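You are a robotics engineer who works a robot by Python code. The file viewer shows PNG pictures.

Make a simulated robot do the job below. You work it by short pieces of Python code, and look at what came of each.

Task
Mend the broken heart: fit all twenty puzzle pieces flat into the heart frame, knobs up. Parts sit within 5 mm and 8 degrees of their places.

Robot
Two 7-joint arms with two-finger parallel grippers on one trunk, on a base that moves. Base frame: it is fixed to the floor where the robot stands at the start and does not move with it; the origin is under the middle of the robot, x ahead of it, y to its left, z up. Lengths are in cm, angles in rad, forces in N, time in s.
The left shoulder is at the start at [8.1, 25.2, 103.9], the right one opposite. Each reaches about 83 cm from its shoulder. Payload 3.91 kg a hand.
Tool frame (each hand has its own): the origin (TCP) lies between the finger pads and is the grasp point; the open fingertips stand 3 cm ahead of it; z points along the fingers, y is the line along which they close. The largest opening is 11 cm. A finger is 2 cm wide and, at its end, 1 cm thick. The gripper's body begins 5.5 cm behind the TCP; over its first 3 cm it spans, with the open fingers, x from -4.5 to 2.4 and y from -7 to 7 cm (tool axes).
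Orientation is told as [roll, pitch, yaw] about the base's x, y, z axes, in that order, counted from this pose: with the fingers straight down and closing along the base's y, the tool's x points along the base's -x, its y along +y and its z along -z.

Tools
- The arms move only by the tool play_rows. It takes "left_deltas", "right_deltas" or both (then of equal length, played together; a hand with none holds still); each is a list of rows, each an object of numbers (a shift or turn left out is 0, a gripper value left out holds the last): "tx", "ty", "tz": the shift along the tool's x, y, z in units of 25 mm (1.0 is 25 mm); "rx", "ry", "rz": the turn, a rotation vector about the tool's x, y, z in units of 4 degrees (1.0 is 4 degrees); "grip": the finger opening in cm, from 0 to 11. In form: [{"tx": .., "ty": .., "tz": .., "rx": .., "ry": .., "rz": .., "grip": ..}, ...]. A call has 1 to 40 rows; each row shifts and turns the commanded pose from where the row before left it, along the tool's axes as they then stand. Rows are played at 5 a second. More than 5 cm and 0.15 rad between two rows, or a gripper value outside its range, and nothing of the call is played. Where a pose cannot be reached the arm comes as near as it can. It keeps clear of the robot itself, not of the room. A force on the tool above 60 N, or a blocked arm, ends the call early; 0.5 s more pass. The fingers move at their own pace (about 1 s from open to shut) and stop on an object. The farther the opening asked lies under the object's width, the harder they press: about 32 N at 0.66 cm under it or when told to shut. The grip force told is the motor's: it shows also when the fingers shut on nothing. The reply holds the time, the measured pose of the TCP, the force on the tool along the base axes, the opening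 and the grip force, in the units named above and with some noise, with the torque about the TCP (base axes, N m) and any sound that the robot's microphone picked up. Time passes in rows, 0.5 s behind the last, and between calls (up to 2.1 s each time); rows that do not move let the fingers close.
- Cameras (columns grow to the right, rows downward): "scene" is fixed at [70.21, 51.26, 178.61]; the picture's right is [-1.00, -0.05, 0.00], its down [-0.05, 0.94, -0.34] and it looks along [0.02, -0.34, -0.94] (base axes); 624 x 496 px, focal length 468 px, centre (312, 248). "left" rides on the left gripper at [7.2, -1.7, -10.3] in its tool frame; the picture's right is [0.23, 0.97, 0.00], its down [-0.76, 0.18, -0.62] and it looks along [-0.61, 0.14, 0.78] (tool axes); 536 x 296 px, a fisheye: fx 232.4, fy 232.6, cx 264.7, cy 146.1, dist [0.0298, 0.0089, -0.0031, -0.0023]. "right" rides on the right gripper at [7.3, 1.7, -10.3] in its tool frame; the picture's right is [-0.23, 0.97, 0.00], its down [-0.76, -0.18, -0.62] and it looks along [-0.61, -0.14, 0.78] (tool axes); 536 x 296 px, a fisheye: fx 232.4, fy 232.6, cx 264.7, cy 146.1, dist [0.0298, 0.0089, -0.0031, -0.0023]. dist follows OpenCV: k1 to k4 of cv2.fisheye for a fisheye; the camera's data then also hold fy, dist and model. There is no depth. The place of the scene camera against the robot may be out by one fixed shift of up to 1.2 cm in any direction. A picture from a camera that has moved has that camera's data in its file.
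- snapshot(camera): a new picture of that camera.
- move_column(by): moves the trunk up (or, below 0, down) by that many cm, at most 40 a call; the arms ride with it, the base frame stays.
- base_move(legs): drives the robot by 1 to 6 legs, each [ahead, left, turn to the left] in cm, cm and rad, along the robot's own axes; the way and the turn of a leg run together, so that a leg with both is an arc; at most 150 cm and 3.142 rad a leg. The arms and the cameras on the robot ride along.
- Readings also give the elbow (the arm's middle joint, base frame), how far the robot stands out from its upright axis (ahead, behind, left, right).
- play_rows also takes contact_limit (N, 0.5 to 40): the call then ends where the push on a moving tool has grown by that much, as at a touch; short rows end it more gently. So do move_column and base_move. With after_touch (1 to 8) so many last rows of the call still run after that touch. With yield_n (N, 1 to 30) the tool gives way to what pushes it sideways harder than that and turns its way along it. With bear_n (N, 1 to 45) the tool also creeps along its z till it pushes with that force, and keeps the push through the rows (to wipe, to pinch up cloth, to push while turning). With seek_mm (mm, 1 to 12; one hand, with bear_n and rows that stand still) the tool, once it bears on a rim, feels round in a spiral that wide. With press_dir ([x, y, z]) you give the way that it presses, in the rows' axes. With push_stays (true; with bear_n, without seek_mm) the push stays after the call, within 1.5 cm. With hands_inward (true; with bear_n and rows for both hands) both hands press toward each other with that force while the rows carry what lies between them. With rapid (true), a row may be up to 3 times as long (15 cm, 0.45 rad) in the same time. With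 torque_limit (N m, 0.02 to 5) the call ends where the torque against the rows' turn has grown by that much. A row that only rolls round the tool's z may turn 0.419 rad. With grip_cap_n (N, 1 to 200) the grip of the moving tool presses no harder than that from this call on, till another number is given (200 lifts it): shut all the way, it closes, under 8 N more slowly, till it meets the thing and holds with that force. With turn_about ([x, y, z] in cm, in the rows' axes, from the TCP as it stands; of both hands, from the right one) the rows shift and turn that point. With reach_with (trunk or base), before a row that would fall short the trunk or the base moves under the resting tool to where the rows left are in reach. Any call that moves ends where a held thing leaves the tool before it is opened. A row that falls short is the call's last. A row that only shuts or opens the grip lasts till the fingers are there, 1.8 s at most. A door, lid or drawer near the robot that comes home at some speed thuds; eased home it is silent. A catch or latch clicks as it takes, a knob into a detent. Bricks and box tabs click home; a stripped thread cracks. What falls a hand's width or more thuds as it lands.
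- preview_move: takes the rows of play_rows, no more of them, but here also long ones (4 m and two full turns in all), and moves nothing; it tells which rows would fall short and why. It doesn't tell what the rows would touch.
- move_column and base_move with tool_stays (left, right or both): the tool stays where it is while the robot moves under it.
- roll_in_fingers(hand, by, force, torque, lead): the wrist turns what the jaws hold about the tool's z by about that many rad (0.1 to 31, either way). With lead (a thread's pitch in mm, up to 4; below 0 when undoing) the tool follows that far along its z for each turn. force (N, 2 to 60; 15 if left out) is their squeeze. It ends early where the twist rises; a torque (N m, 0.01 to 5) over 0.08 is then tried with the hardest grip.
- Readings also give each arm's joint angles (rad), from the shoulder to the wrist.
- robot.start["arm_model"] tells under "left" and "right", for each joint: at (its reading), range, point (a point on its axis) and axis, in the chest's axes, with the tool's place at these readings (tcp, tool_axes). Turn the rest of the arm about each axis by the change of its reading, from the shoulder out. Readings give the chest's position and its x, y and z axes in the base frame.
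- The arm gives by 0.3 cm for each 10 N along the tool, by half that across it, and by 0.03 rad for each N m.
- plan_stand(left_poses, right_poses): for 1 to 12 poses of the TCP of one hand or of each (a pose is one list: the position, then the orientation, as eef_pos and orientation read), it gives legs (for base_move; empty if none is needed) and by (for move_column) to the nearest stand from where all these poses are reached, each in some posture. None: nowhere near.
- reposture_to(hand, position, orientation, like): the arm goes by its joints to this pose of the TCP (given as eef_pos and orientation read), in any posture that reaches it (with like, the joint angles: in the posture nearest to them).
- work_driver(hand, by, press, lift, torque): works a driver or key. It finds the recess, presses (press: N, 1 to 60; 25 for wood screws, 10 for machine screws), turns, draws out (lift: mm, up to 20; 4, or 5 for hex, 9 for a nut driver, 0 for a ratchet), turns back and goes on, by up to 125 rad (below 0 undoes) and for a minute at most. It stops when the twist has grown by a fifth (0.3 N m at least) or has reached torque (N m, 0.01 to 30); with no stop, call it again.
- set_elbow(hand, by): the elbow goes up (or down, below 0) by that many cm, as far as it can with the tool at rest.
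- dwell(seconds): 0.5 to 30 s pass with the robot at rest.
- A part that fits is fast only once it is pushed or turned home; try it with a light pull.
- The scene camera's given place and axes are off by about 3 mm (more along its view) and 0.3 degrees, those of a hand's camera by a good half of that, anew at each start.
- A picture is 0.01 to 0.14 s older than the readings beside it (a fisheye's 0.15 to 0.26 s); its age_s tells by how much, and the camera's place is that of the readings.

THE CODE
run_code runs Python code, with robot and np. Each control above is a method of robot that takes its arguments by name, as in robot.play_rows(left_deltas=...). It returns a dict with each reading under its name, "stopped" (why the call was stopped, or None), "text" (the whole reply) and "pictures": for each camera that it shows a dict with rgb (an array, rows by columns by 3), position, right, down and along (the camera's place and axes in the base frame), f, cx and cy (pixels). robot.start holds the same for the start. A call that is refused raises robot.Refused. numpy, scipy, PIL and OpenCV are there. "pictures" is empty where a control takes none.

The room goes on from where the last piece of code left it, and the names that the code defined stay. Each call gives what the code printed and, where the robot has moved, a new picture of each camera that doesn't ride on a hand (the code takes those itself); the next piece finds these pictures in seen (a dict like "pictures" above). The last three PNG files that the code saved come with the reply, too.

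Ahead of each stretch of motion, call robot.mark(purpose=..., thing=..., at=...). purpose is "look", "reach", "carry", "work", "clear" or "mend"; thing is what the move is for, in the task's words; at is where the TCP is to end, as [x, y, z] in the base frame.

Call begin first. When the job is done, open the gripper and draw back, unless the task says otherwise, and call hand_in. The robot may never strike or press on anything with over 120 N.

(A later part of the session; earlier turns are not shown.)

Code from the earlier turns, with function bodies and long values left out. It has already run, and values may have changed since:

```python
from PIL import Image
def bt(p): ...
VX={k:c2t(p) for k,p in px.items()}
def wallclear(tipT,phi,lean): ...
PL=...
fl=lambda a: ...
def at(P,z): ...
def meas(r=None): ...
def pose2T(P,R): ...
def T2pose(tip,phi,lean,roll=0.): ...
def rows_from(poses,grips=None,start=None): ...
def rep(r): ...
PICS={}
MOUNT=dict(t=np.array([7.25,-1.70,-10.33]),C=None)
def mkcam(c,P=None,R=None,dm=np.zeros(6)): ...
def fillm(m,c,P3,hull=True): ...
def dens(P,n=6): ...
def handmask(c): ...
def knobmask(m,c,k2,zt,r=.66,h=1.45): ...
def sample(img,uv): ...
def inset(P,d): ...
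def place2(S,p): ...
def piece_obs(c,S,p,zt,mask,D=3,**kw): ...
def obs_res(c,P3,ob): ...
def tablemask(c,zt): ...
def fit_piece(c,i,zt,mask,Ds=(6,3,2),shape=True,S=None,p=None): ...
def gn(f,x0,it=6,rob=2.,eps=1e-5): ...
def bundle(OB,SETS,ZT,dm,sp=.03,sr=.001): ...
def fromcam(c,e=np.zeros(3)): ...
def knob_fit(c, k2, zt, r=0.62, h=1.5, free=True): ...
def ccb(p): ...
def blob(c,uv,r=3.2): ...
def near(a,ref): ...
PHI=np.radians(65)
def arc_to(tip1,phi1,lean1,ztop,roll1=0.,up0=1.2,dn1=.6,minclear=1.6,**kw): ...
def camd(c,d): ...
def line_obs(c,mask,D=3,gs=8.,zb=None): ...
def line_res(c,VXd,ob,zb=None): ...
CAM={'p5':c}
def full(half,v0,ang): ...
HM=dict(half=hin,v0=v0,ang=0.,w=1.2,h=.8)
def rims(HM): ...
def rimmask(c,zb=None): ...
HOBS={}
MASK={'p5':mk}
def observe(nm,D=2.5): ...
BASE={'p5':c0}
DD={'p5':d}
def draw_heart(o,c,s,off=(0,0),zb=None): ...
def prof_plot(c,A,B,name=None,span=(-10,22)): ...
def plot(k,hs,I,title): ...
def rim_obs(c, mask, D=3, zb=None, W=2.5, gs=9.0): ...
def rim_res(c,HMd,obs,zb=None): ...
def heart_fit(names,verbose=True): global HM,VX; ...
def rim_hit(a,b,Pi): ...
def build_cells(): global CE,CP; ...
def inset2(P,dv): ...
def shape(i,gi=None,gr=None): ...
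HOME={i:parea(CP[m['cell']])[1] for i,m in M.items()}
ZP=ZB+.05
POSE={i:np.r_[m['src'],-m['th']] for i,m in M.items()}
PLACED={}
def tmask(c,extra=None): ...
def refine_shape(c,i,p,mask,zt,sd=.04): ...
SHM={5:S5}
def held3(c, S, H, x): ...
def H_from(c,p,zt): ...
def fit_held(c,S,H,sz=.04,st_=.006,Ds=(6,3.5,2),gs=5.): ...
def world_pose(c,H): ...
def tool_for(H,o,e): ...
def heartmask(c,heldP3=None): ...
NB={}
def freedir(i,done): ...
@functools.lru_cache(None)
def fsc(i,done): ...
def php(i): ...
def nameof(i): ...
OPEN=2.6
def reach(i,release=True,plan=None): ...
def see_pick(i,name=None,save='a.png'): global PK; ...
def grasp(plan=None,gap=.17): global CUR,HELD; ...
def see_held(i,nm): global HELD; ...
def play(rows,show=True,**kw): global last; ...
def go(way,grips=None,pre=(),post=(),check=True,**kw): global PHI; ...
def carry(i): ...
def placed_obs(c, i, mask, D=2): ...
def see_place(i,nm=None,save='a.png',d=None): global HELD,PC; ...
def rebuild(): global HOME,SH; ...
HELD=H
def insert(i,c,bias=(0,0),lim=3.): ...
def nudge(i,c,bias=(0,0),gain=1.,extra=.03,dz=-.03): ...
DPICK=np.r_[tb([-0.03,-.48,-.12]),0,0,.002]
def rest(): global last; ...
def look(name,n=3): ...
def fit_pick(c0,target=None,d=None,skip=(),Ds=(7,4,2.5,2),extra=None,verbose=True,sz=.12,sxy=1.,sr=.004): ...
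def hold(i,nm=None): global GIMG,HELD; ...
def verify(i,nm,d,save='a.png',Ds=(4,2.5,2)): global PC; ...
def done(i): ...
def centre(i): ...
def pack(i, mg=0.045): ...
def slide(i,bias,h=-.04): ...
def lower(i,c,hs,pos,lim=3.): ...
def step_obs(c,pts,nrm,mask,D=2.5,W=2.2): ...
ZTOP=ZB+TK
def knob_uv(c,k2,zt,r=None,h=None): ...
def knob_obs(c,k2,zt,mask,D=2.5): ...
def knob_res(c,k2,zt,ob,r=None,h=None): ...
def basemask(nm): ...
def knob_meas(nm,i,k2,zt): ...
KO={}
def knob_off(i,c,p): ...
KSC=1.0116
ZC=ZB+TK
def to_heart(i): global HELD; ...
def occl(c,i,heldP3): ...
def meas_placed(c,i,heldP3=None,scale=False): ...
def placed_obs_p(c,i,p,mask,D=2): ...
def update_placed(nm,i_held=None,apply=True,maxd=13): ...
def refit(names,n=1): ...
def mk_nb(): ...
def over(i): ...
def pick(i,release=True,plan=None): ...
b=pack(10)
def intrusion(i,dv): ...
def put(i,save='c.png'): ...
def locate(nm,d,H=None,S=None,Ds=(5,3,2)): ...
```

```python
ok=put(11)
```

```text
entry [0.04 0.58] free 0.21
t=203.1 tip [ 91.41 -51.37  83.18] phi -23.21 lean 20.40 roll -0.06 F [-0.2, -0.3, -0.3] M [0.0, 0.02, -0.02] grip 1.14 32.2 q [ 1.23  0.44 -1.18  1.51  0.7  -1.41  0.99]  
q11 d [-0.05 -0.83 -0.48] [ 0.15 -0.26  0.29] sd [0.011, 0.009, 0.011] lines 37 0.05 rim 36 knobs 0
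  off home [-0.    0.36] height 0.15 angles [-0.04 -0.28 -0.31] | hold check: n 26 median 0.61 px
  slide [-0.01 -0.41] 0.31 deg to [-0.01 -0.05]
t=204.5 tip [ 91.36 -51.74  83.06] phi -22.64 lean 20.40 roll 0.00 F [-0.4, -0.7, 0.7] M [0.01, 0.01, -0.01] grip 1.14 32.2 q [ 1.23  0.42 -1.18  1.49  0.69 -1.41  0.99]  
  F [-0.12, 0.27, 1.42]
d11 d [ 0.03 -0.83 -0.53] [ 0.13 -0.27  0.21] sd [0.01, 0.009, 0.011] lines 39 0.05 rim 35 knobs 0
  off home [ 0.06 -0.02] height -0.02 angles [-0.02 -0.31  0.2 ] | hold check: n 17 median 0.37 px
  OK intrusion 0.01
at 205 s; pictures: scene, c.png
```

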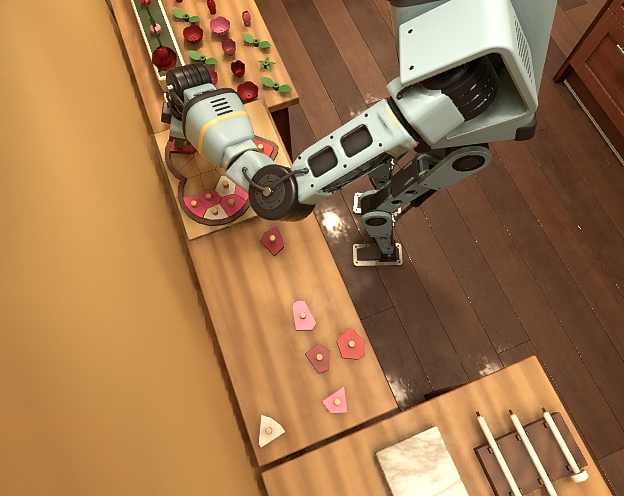

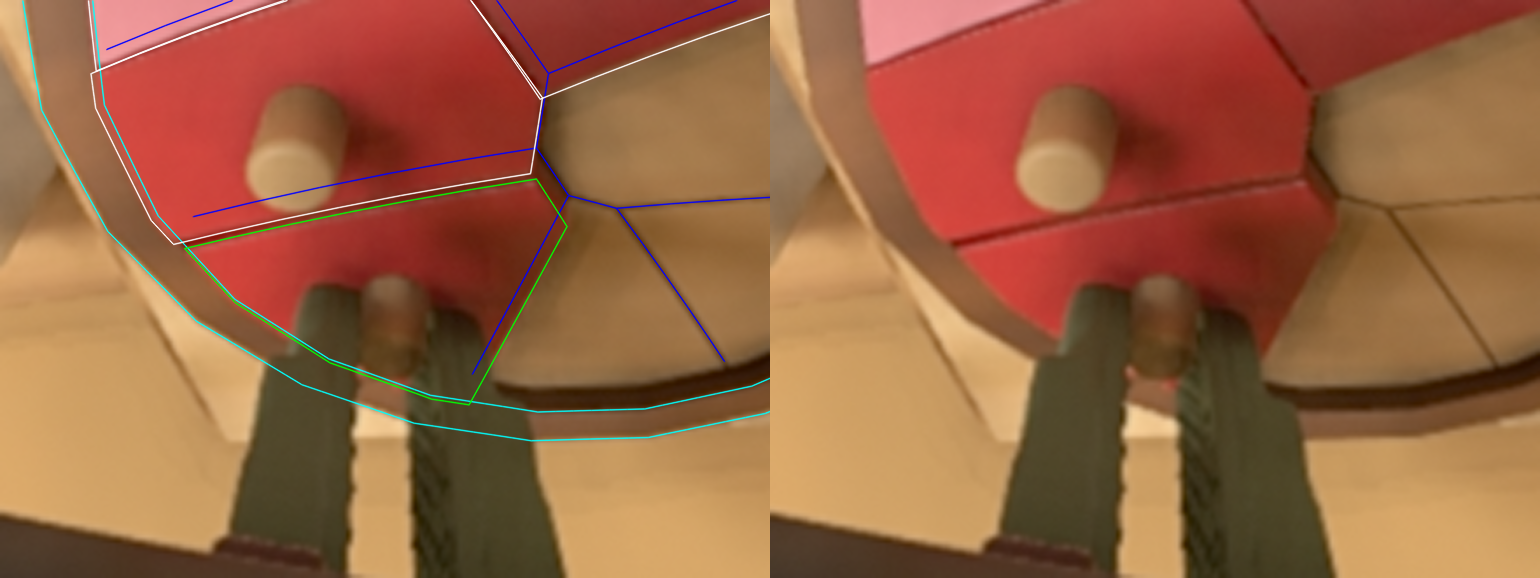

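```python
done(11)
pick(1); over(1); ok=put(1)
```

```text
t=210.2 tip [ 79.68 -20.79  84.53] phi -149.95 lean 14.32 roll -0.11 F [0.3, 0.0, -0.4] M [0.01, -0.02, 0.0] grip 2.56 0.1 q [ 1.12  1.33 -1.23  2.    1.5  -1.28 -1.58]  
   off target [ 0.15 -0.12  0.06]
rows 21 bulge 0.0 wall 4.8
  cam d [ 0.11 -0.48 -0.13] [ 0.2  -0.04  0.11] sd z 0.068 1:n22 g0.078 r0.41
target 1 n 22 rms 0.31 dp [-0.01 -0.02] 0.08 max dshape 0.062 tip [ 79.78 -21.28  84.42]
  knob offset [-0.09 -0.  ]
t=212.3 tip [ 79.08 -20.74  81.69] phi -150.12 lean 13.87 roll 0.23 F [-0.5, -0.3, 0.5] M [0.01, -0.03, -0.01] grip 1.16 32.4 q [ 1.07  1.31 -1.25  1.97  1.45 -1.22 -1.59]  
mean F [0.1, 0.15, 0.28]
  cam d [ 0.11 -0.48 -0.13] [ 0.2  -0.04  0.11] sd z 0.000 
  held [ 0.42 -0.02  3.57] planned [ 0.56 -0.    3.67] change [ 0.16 -0.09 -0.02] [-0.59 -0.   -0.06] n 26 rms 0.32
t=217.6 tip [ 92.43 -39.42  84.72] phi 6.13 lean 13.58 roll 0.29 F [0.1, -0.5, 0.4] M [0.04, -0.05, -0.01] grip 1.16 31.9 q [ 1.22  0.66 -1.12  1.65  0.84 -1.58  1.39]  
   off target [0.22 0.1  0.1 ]
rows 24 bulge 0.0 wall 3.9
p1 d [-0.1  -0.86 -0.53] [ 0.1  -0.21  0.23] sd [0.008, 0.006, 0.009] lines 29 0.06 rim 43 knobs 6
  off home [0.05 0.03] height 1.73 angles [ 0.13 -0.17 -0.3 ] | hold check: n 24 median 0.61 px
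  laid p1 14:(-0.06,0.08,-0.1)k20 e0 10:(0.07,0.08,-0.0)k20 e6 8:(-0.04,0.08,0.0)k15 e9 11:(0.01,-0.07,0.2)k20 e12
  entry [-0.43 -0.29] free 0.28
t=219.8 tip [ 91.91 -39.74  83.09] phi 6.58 lean 13.58 roll 0.23 F [0.0, -1.1, 0.6] M [-0.03, 0.02, -0.02] grip 1.16 31.8 q [ 1.19  0.65 -1.13  1.63  0.81 -1.56  1.4 ]  
q1 d [-0.02 -0.96 -0.5 ] [ 0.19 -0.27  0.29] sd [0.007, 0.005, 0.007] lines 24 0.06 rim 46 knobs 6
  off home [-0.4  -0.36] height 0.11 angles [ 0.13 -0.27  0.2 ] | hold check: n 23 median 0.55 px
  slide [0.44 0.41] -0.20 deg to [0.05 0.05]
t=221.1 tip [ 92.14 -39.5   82.96] phi 6.70 lean 13.58 roll 0.23 F [0.9, 0.5, -0.1] M [0.0, -0.01, -0.02] grip 1.16 32.4 q [ 1.19  0.65 -1.13  1.63  0.81 -1.55  1.39]  
  F [0.1, -0.19, -0.4]
d1 d [ 0.06 -0.8  -0.49] [ 0.23 -0.3   0.21] sd [0.009, 0.005, 0.008] lines 23 0.06 rim 45 knobs 6
  off home [-0.1   0.04] height -0.00 angles [ 0.15 -0.32  0.23] | hold check: n 18 median 0.49 px
  slide [0.14 0.01] -0.23 deg to [0.05 0.05]
t=222.1 tip [ 92.37 -39.31  82.96] phi 6.07 lean 13.58 roll 0.29 F [-0.1, 1.5, -0.7] M [-0.02, -0.01, -0.01] grip 1.16 32.8 q [ 1.19  0.65 -1.13  1.63  0.82 -1.54  1.38]  
  F [-0.14, -0.04, -0.07]
e1 d [-0.03 -0.91 -0.49] [ 0.26 -0.27  0.33] sd [0.009, 0.005, 0.008] lines 23 0.07 rim 45 knobs 6
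  off home [0.05 0.1 ] height 0.00 angles [ 0.14 -0.31 -0.29] | hold check: n 26 median 1.23 px
  OK intrusion -0.04
at 223 s; pictures: scene, a.png, b.png, c.png
```

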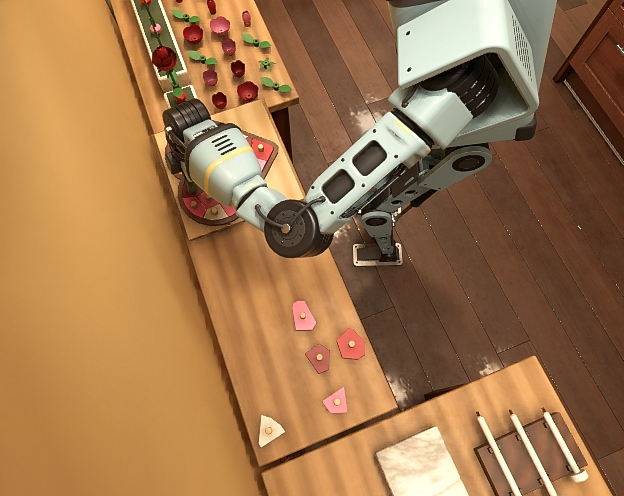

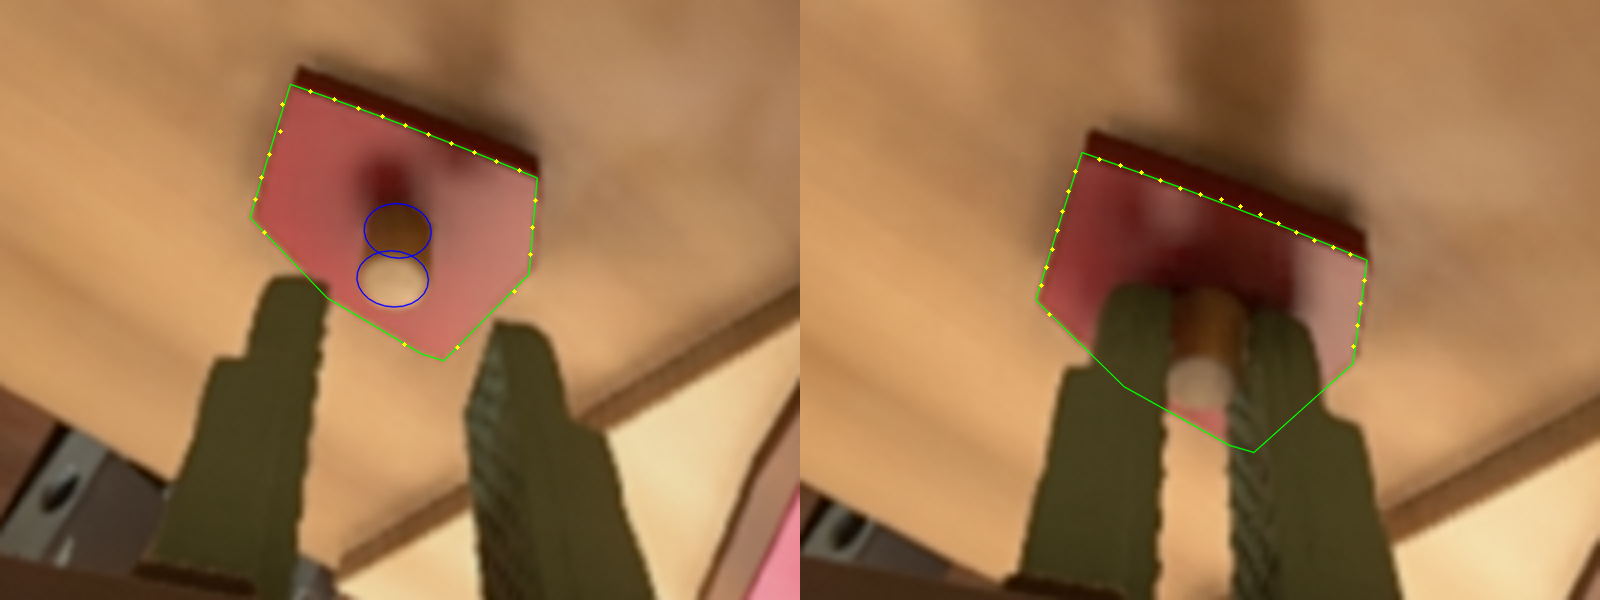

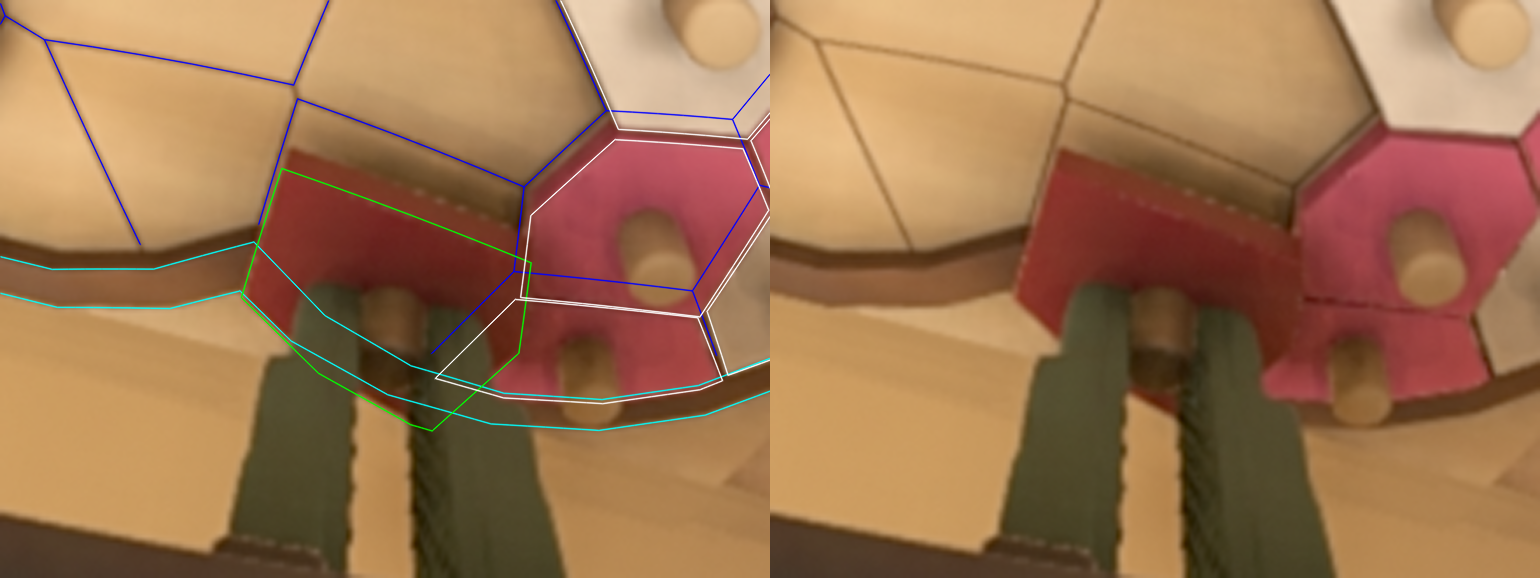

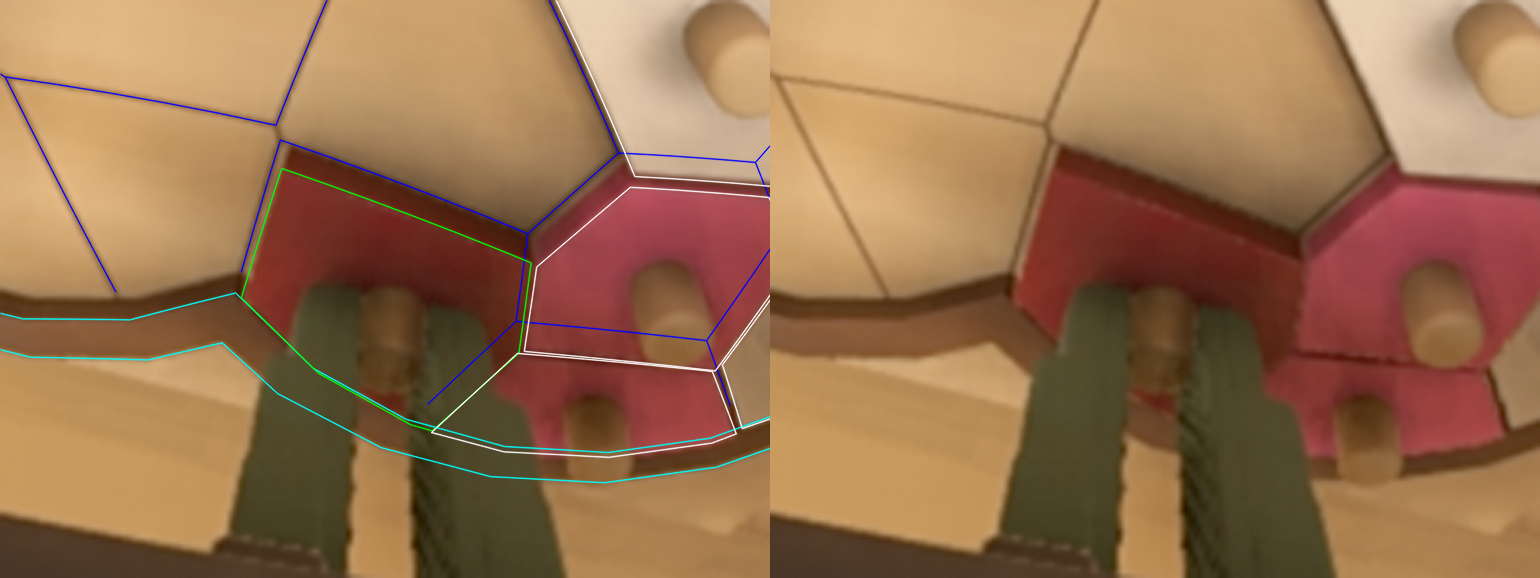

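```python
done(1); KO[1]=np.zeros(2)
pick(13); over(13); ok=put(13)
```

```text
t=226.7 tip [79.46  7.18 84.59] phi 8.93 lean 0.52 roll 0.23 F [0.7, 0.2, -0.2] M [0.0, -0.03, -0.01] grip 2.67 0.1 q [ 0.82  1.88 -1.32  1.85  1.67 -0.75  0.55]  
   off target [0.07 0.11 0.12]
rows 16 bulge 0.0 wall 3.7
  cam d [-0.1  -0.45 -0.14] [0.27 0.05 0.14] sd z 0.038 9:n29 g0.070 r0.08|12:n20 g0.099 r0.37|13:n19 g0.083 r0.12|17:n18 g0.055 r0.28
target 13 n 19 rms 0.05 dp [ 0.09 -0.  ] 3.35 max dshape 0.020 tip [79.36  6.71 84.49]
  knob offset [-0.01  0.02]
t=228.9 tip [79.51  6.87 81.54] phi 8.88 lean -0.23 roll 0.00 F [-0.6, 0.2, 2.6] M [-0.02, -0.01, -0.01] grip 1.14 32.4 q [ 0.79  1.81 -1.34  1.79  1.64 -0.72  0.56]  
mean F [0.05, 0.16, 0.65]
  cam d [-0.05 -0.45 -0.09] [0.14 0.05 0.15] sd z 0.029 9:n34 g0.077 r0.07|12:n25 g0.094 r0.38|17:n21 g0.047 r0.32
  held [-0.03  0.01  3.49] planned [0.   0.   3.56] change [-0.03 -0.16  0.01] [ 0.74  0.06 -0.02] n 24 rms 0.17
t=232.5 tip [ 87.86 -39.9   84.34] phi -8.54 lean 0.06 roll 0.11 F [0.8, 0.1, -0.3] M [-0.01, 0.01, 0.0] grip 1.14 32.0 q [ 1.22  0.66 -1.1   1.64  1.07 -1.63  1.12]  
   off target [ 0.    0.01 -0.16]
rows 16 bulge 0.0 wall 4.9
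p13 d [ 0.06 -0.82 -0.34] [ 0.03 -0.06  0.18] sd [0.01, 0.011, 0.009] lines 19 0.07 rim 34 knobs 8
  off home [ 0.01 -0.03] height 1.69 angles [-0.11 -0.31  0.1 ] | hold check: n 17 median 0.21 px
  laid p13 0:(-0.07,0.06,-0.0)k15 e1 14:(-0.05,0.07,-0.1)k20 e0 7:(-0.06,-0.10,0.2)k19 e0 3:(-0.00,-0.13,-1.1)k20 e20 10:(0.09,0.07,-0.0)k19 e0 8:(-0.04,0.08,0.1)k20 e19
  entry [-0.16 -0.37] free 0.31
t=234.5 tip [ 87.66 -40.25  82.88] phi -8.77 lean -0.40 roll 0.11 F [-1.1, 0.4, -0.6] M [0.0, 0.0, 0.01] grip 1.14 31.5 q [ 1.2   0.64 -1.11  1.61  1.05 -1.61  1.11]  
q13 d [ 0.1  -0.83 -0.37] [ 0.01 -0.18  0.1 ] sd [0.01, 0.012, 0.008] lines 13 0.06 rim 34 knobs 8
  off home [-0.14 -0.41] height 0.15 angles [-0.01  0.02 -0.21] | hold check: n 15 median 0.14 px
  slide [0.17 0.46] 0.21 deg to [0.04 0.05]
t=236.0 tip [ 87.99 -39.84  82.81] phi -8.77 lean -0.40 roll 0.11 F [-0.2, -0.4, 0.1] M [0.02, -0.02, 0.0] grip 1.14 32.3 q [ 1.2   0.66 -1.11  1.61  1.06 -1.6   1.1 ]  
  F [0.36, -0.36, -0.16]
d13 d [-0.03 -0.71 -0.47] [ 0.02 -0.23  0.06] sd [0.009, 0.012, 0.008] lines 15 0.09 rim 34 knobs 8
  off home [0.05 0.13] height -0.01 angles [-0.01 -0.02 -0.25] | hold check: n 20 median 0.66 px
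  OK intrusion -0.09
at 237 s; pictures: scene, a.png, b.png, c.png
```

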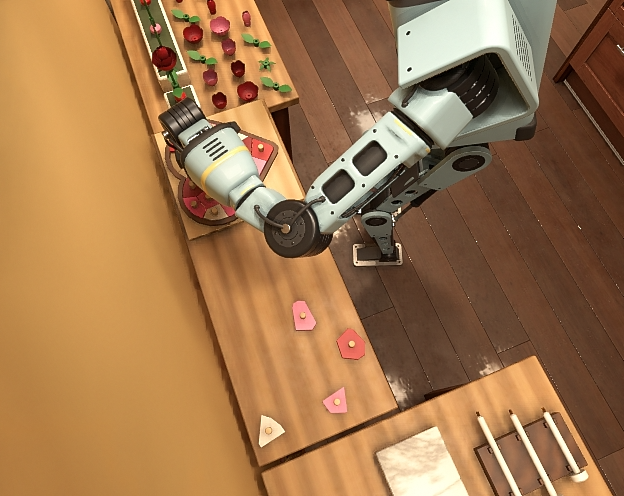

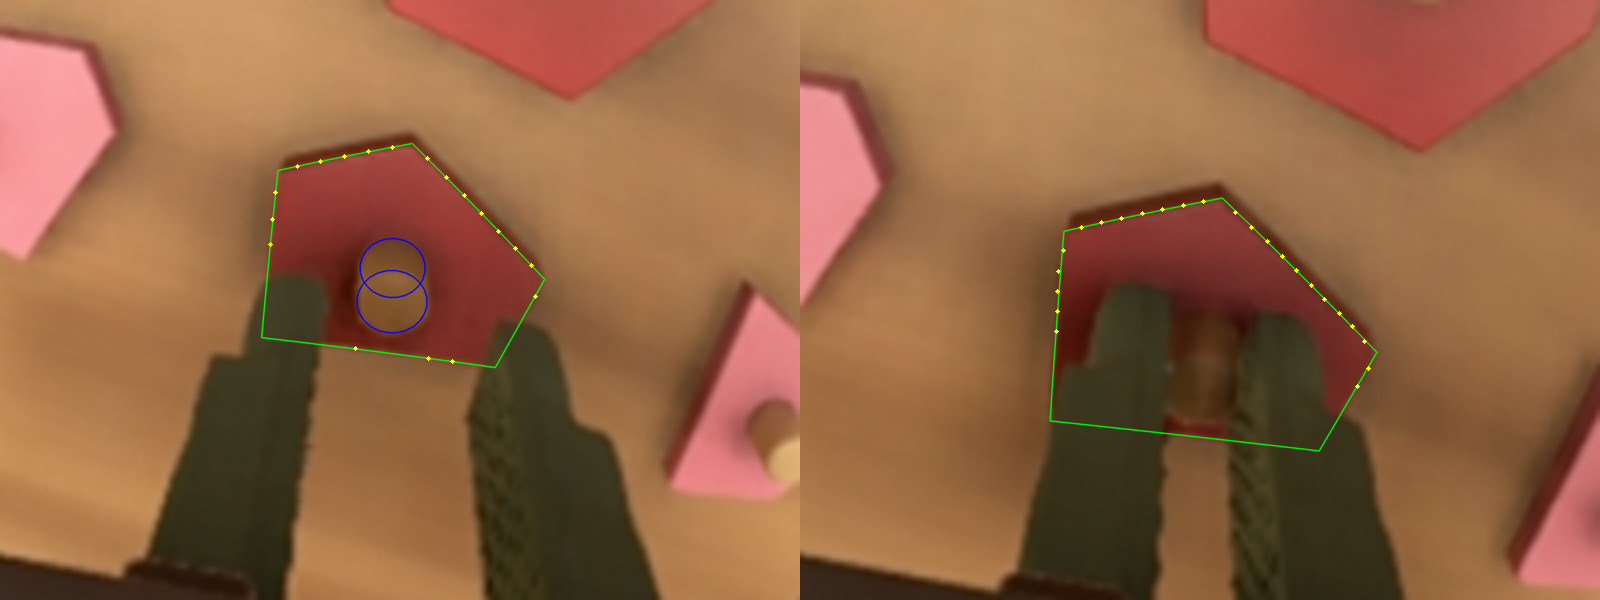

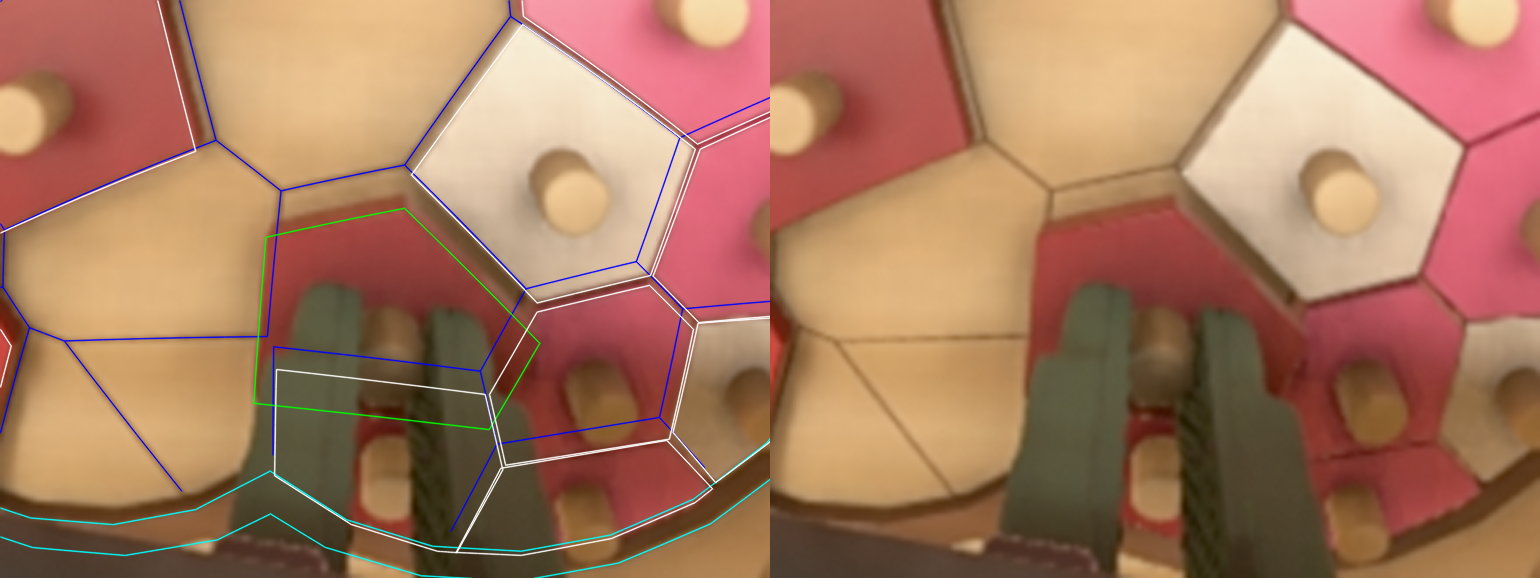

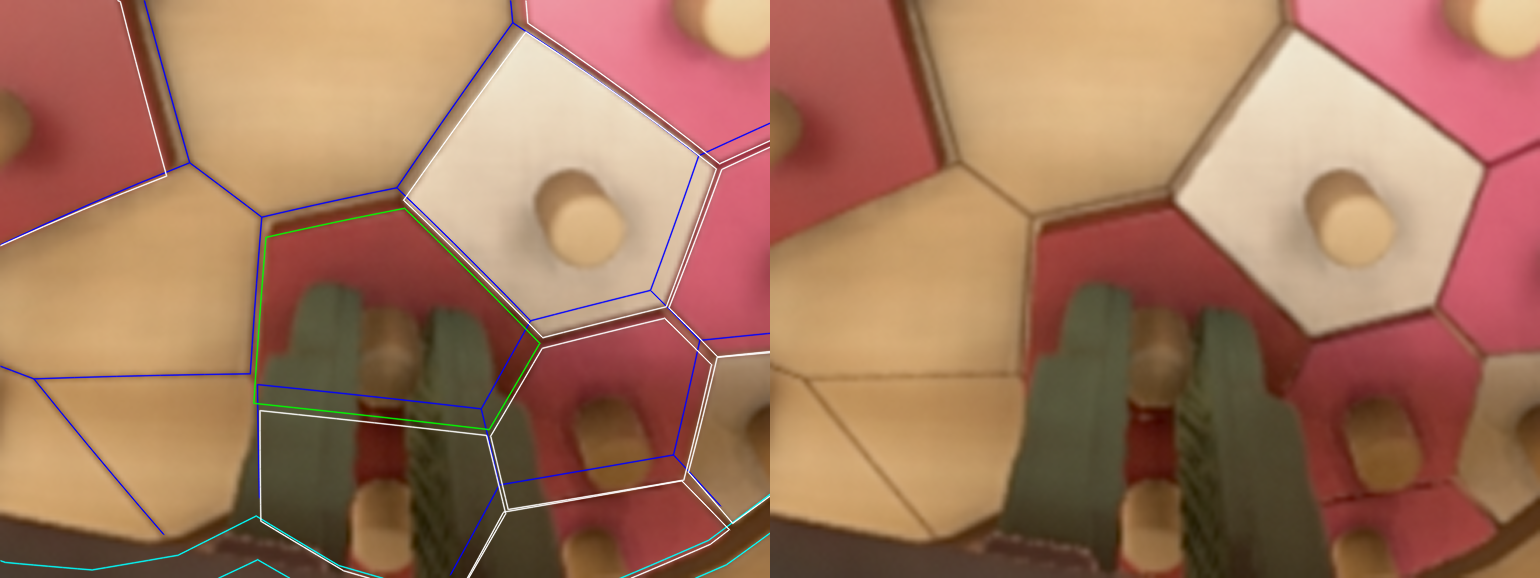

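```python
done(13)
for ph in (-30,-25,-20): print(ph,'%.1f'%wallclear([*POSE[19][:2]+[.15,0],81.9],np.radians(ph),np.radians(19)),'%.1f'%wallclear([*HOME[19]+[.15,0],83],np.radians(-ph),np.radians(19)))
PL[19]=(-22,19)
pick(19)
MID=np.array([85.,-17.]); th1=np.radians(80)
t=MOUNT['t']; Hp=(t+(HELD[0]-t)/KSC,HELD[1]); yaw=PK['p'][2]+th1
P,R=tool_for(Hp,[*MID,ZP+.75],[0,0,yaw]); tip,ph,ln,ro=pose2T(P-DPICK[:3],R); ph=near(ph,PHI+th1)
way,bulge,cl=arc_to(tip,ph,ln,tip[2]+2.8,roll1=ro,up0=1.,dn1=.5); print(len(way),bulge,cl,np.degrees(ph))
robot.mark(purpose='carry',thing=nameof(19),at=fl(P-DPICK[:3]-[0,0,.75]))
r=go(way)
P0,R0_=meas(); dz=P0[2]-(P-DPICK[:3])[2]+.75
r=play(rows_from([(P0-[0,0,z],R0_) for z in np.r_[dz-.45,dz-.22,dz-.08,dz+.05,dz+.17,dz+.29,dz+.41]]),contact_limit=2.5)
print('piece top now',world_pose(dict(P=meas()[0]+DPICK[:3],R=meas()[1]),Hp))
```

```text
-30 1.9 2.6
-25 2.2 2.9
-20 2.5 3.1
t=241.1 tip [93.97 16.37 84.48] phi -22.12 lean 18.96 roll -0.06 F [-0.1, -0.2, 0.1] M [-0.01, -0.01, 0.02] grip 2.65 0.1 q [ 0.83  1.64 -1.24  1.14  2.26 -0.7  -0.77]  
   off target [0.19 0.03 0.01]
rows 18 bulge 0.0 wall 2.5
  cam d [-0.08 -0.32 -0.21] [-0.01 -0.04  0.1 ] sd z 0.084 19:n20 g0.074 r0.13
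target 19 n 20 rms 0.12 dp [-0.01  0.  ] 1.04 max dshape 0.014 tip [93.88 16.02 84.27]
  knob offset [-0.01  0.01]
t=243.2 tip [93.99 16.01 81.98] phi -22.06 lean 18.85 roll -0.17 F [-0.5, -0.2, 0.5] M [0.01, 0.01, -0.02] grip 1.14 31.6 q [ 0.81  1.58 -1.26  1.1   2.28 -0.67 -0.8 ]  
mean F [0.24, 0.25, 0.0]
  cam d [-0.08 -0.32 -0.21] [-0.01 -0.04  0.1 ] sd z 0.000 
  held [0.52 0.01 3.71] planned [0.66 0.   3.69] change [-0.    0.18  0.01] [-0.39 -0.02 -0.03] n 19 rms 0.56
14 0.0 2.260057023561899 58.41809051898934
t=246.4 tip [ 84.95 -16.36  82.53] phi 58.21 lean 18.96 roll -0.11 F [0.3, -0.1, -0.6] M [-0.02, 0.01, 0.01] grip 1.14 32.2 q [ 0.87  1.19 -1.02  2.04  0.84 -1.58  2.26]  
   off target [-0.13  0.1  -0.1 ]
t=247.9 tip [ 84.86 -16.39  81.98] phi 58.09 lean 18.85 roll -0.06 F [0.6, -0.1, 0.9] M [-0.02, 0.01, -0.02] grip 1.14 31.9 q [ 0.87  1.18 -1.02  2.03  0.83 -1.57  2.26] STOP: stopped in row 5 (left hand): the force on the tool changed by as much as was asked; the commanded pose now lies on the row's line, as far along as the tool got 
piece top now (array([ 84.79, -16.93,  80.45]), array([-0.  ,  0.  , -1.16]))
at 248 s; pictures: scene, a.png
```

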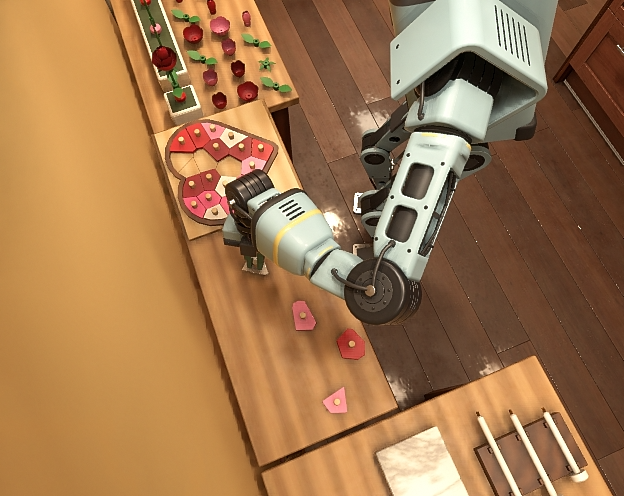

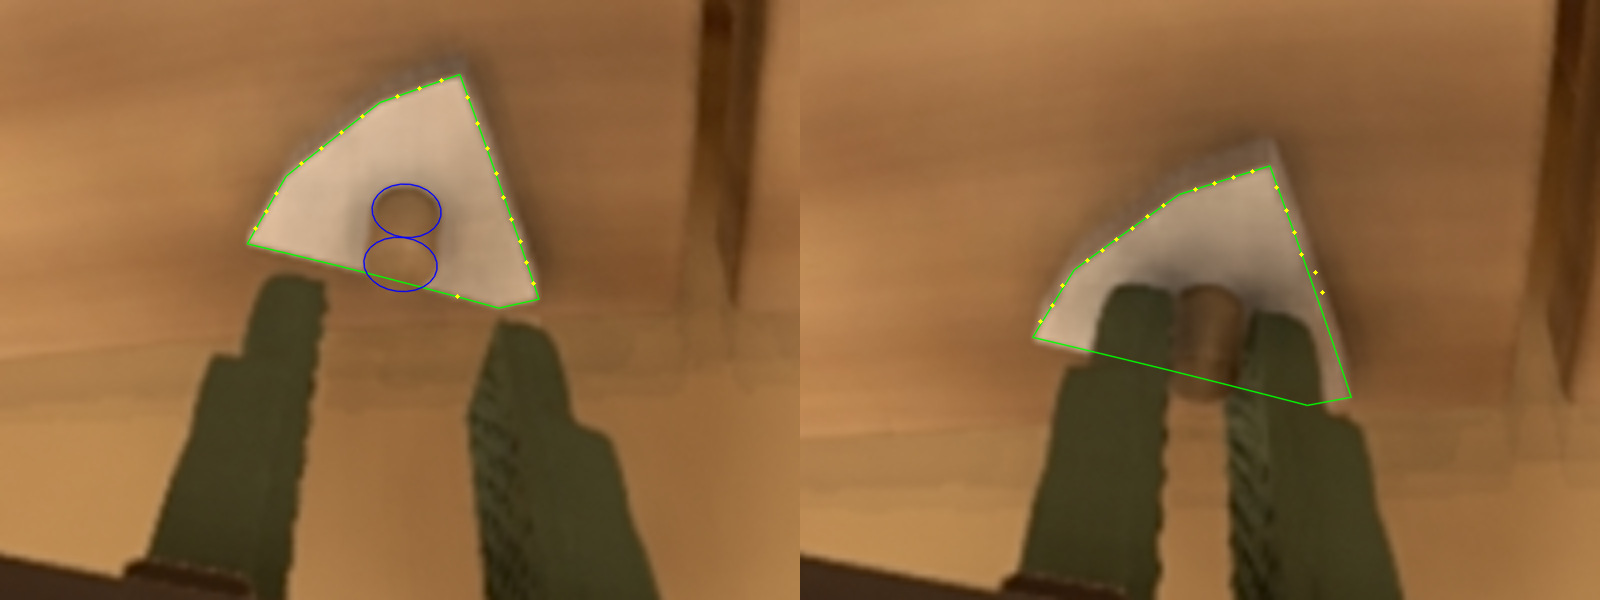

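```python
o_,e_=world_pose(dict(P=meas()[0]+DPICK[:3],R=meas()[1]),Hp); POSE[19]=np.r_[o_[:2],e_[2]]
plan=(22+np.degrees(e_[2]),19); ph,ln=np.radians(plan); tip=np.r_[POSE[19][:2],ZP+4.0]-bt(DPICK[:3])
robot.mark(purpose='reach',thing=nameof(19),at=fl(T2pose(tip-[0,0,2.5],ph,ln)[0]))
play([{'grip':OPEN}],show=False)
way,bulge,cl=arc_to(tip,ph,ln,tip[2]+.15,up0=1.2); r=go(way); rest()
see_pick(19,'h19b',save=None); assert PK['n']>=12 and PK['rms']<.35
KO[19]=knob_off(19,PK['c'],PK['p'])[0]; print(KO[19])
r=grasp(plan); n,rms,x=hold(19,'g19b'); Image.fromarray(np.hstack([PK['img'],GIMG])).save('a.png')
assert 1.0<r['left_grip_width']<1.35 and n>=10 and rms<.6 and np.abs(x[:2]).max()<.3
to_heart(19); over(19)
```

```text
t=252.1 tip [ 84.9  -16.48  84.53] phi -44.35 lean 19.14 roll 0.40 F [-0.1, -0.2, 0.2] M [0.02, 0.02, -0.02] grip 2.63 0.0 q [ 0.8   1.55 -1.06  2.11  1.1  -0.79  0.37]  
   off target [ 0.08 -0.03  0.06]
  cam d [-0.16 -0.23 -0.21] [-0.02 -0.03  0.11] sd z 0.075 19:n22 g0.069 r0.08
target 19 n 22 rms 0.05 dp [ 0.   -0.01] 0.37 max dshape 0.020 tip [ 84.73 -16.72  84.32]
[0.01 0.02]
t=254.1 tip [ 85.13 -16.86  81.92] phi -44.52 lean 18.91 roll -0.34 F [0.5, 0.3, 0.1] M [0.03, -0.02, 0.02] grip 1.12 32.2 q [ 0.77  1.49 -1.08  2.05  1.08 -0.77  0.35]  
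mean F [0.09, -0.05, 0.39]
  cam d [-0.16 -0.23 -0.21] [-0.02 -0.03  0.11] sd z 0.000 
  held [0.58 0.01 3.65] planned [ 0.66 -0.    3.69] change [ 0.09  0.05 -0.01] [-0.33  0.02  0.03] n 24 rms 0.13
t=257.0 tip [ 92.9  -47.48  84.84] phi 21.65 lean 19.08 roll -0.46 F [0.1, -0.4, -0.7] M [0.02, 0.02, 0.01] grip 1.12 32.1 q [ 1.22  0.36 -1.06  1.42  0.6  -1.7   1.62]  
   off target [-0.13  0.15  0.09]
rows 13 bulge 0.0 wall 3.2
p19 d [ 0.03 -0.97 -0.55] [0.19 0.03 0.14] sd [0.013, 0.02, 0.017] lines 8 0.01 rim 17 knobs 1
  off home [-0.16  0.1 ] height 1.72 angles [ 0.07 -0.22 -0.28] | hold check: n 24 median 0.30 px
  laid p19 6:(0.09,-0.10,0.5)k0 e6 3:(0.00,-0.06,-0.7)k0 e25 11:(-0.00,-0.03,0.1)k20 e14
at 258 s; pictures: scene, a.png, b.png
```

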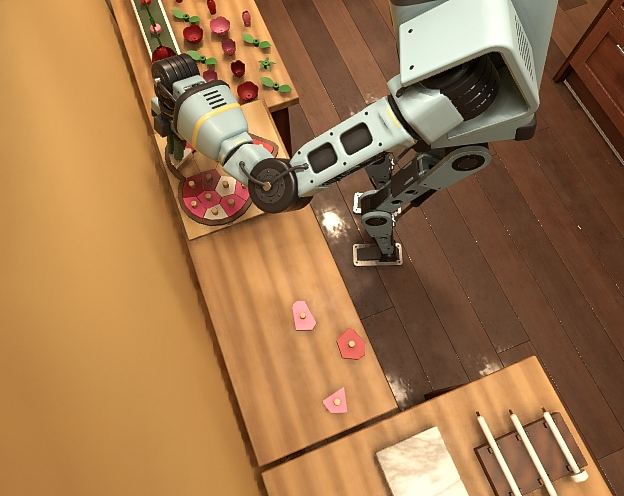

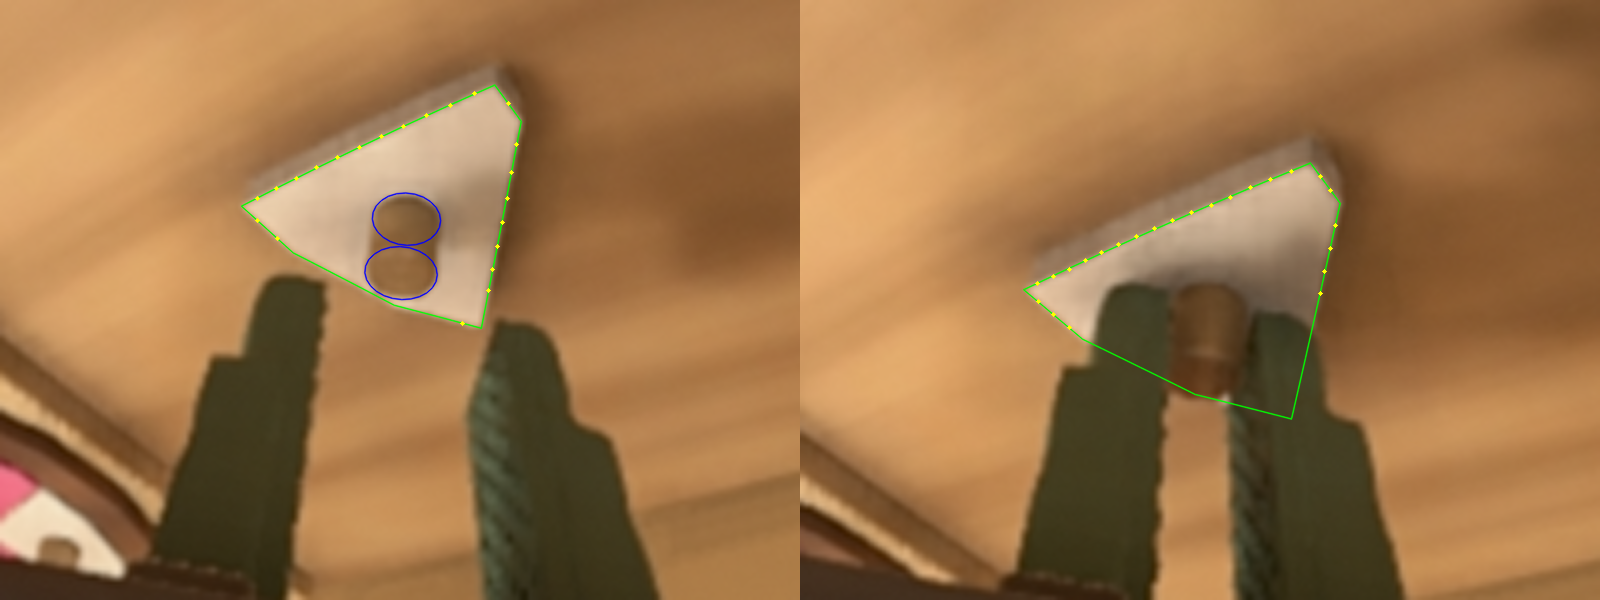

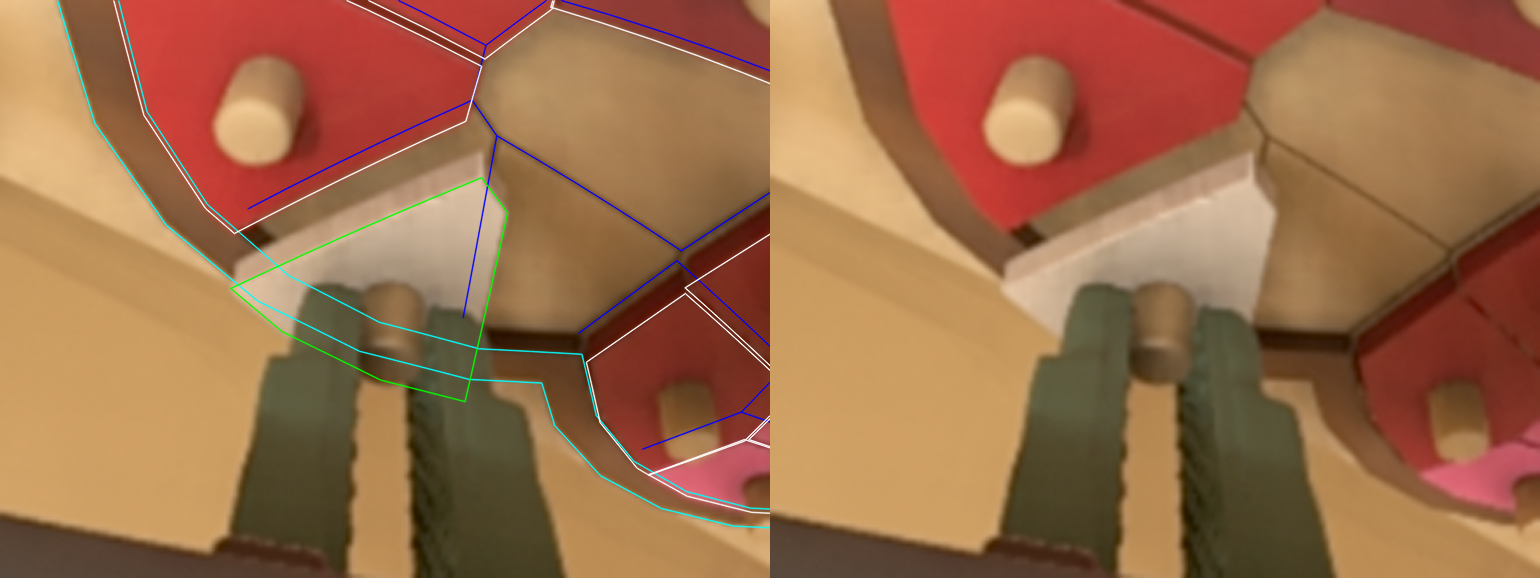

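```python
PLACED[3]=np.r_[HOME[3]+[.01,-.12],-.012]; PLACED[6]=np.r_[HOME[6]+[.06,-.12],0.002]; PLACED[11]=np.r_[HOME[11]+[.01,-.05],.002]
def free_obs(c,k,P3,D):
    m=occl(c,k,P3); knobmask(m,c,PLACED[k][:2],ZTOP,r=.75,h=1.65); m|=rimmask(c)
    for j,q in PLACED.items():
        if j!=k: fillm(m,c,at(place2(SHM[j],q),ZTOP))
    return placed_obs_p(c,k,PLACED[k],m,D)
def locate(nm,d,H=None,S=None,Ds=(5,3,2)):
    c0=mkcam(PICS[nm]); BASE[nm]=c0; d0=d.copy()
    for D in Ds:
        c=camd(c0,d); CAM[nm]=c; P3=held3(c,S,H,np.zeros(6))[1] if H is not None else None
        MASK[nm]=heartmask(c,P3); observe(nm,D); lo,ro=HOBS[nm]; KB={}; FB={}
        for k,p in PLACED.items():
            if np.linalg.norm(bt(c['position'])[:2]-p[:2])<17:
                ob=knob_obs(c,p[:2],ZTOP,occl(c,k,P3),min(D,4.5))
                if len(ob)>=14: KB[k]=ob
                if any(j!=-1 and j not in PLACED for j,_,_ in NB[k]):
                    ob=free_obs(c,k,P3,min(D,4))
                    if len(ob)>=2: FB[k]=ob
        def f(d):
            c=camd(c0,d)
            return np.concatenate([(d[3:]-d0[3:])/.003,(d[:3]-d0[:3])/.3,line_res(c,VX,lo)*np.minimum(lo[:,6],5),rim_res(c,HM,ro)*np.r_[ro[0][:,6],ro[1][:,6]]*.4]+[knob_res(c,PLACED[k][:2],ZTOP,ob)*.45 for k,ob in KB.items()]+[obs_res(c,at(place2(SHM[k],PLACED[k]),ZTOP),ob)*2/np.sqrt(len(ob)) for k,ob in FB.items()])
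        d,res,sd=gn(f,d,it=4)
    DD[nm]=d; CAM[nm]=c=camd(c0,d); print(nm,'d',bt(d[:3]),np.degrees(d[3:]),'sd',sd[:3].round(3).tolist(),'lines %d %.2f rim %d knobs %d edges %d'%(len(lo),line_res(c,VX,lo).std() if len(lo) else 0,len(ro[0])+len(ro[1]),len(KB),len(FB)))
    return c
ok=put(19)
```

```text
entry [-0.25  0.25] free 0.41
t=259.2 tip [ 92.9  -47.38  83.25] phi 21.94 lean 18.91 roll -0.40 F [0.5, -0.7, -0.3] M [0.02, 0.03, 0.01] grip 1.12 32.2 q [ 1.2   0.36 -1.09  1.39  0.59 -1.66  1.64]  
q19 d [ 0.   -1.06 -0.6 ] [ 0.23 -0.12  0.21] sd [0.01, 0.017, 0.015] lines 7 0.11 rim 15 knobs 4 edges 7
  off home [-0.21  0.16] height 0.06 angles [ 0.13 -0.16  0.19] | hold check: n 20 median 0.41 px
  slide [ 0.24 -0.19] -0.19 deg to [ 0.04 -0.03]
t=260.7 tip [ 93.01 -47.58  83.13] phi 21.94 lean 19.14 roll -0.40 F [-0.3, 1.4, 2.0] M [0.06, 0.01, -0.03] grip 1.12 31.9 q [ 1.21  0.35 -1.09  1.37  0.59 -1.66  1.63]  
  F [0.33, 0.24, 2.5]
d19 d [ 0.06 -1.05 -0.48] [ 0.22 -0.09  0.25] sd [0.01, 0.017, 0.014] lines 8 0.12 rim 15 knobs 5 edges 7
  off home [-0.03 -0.05] height 0.05 angles [ 0.21 -0.34  0.23] | hold check: n 24 median 0.33 px
  OK intrusion 0.01
at 261 s; pictures: scene, c.png
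```

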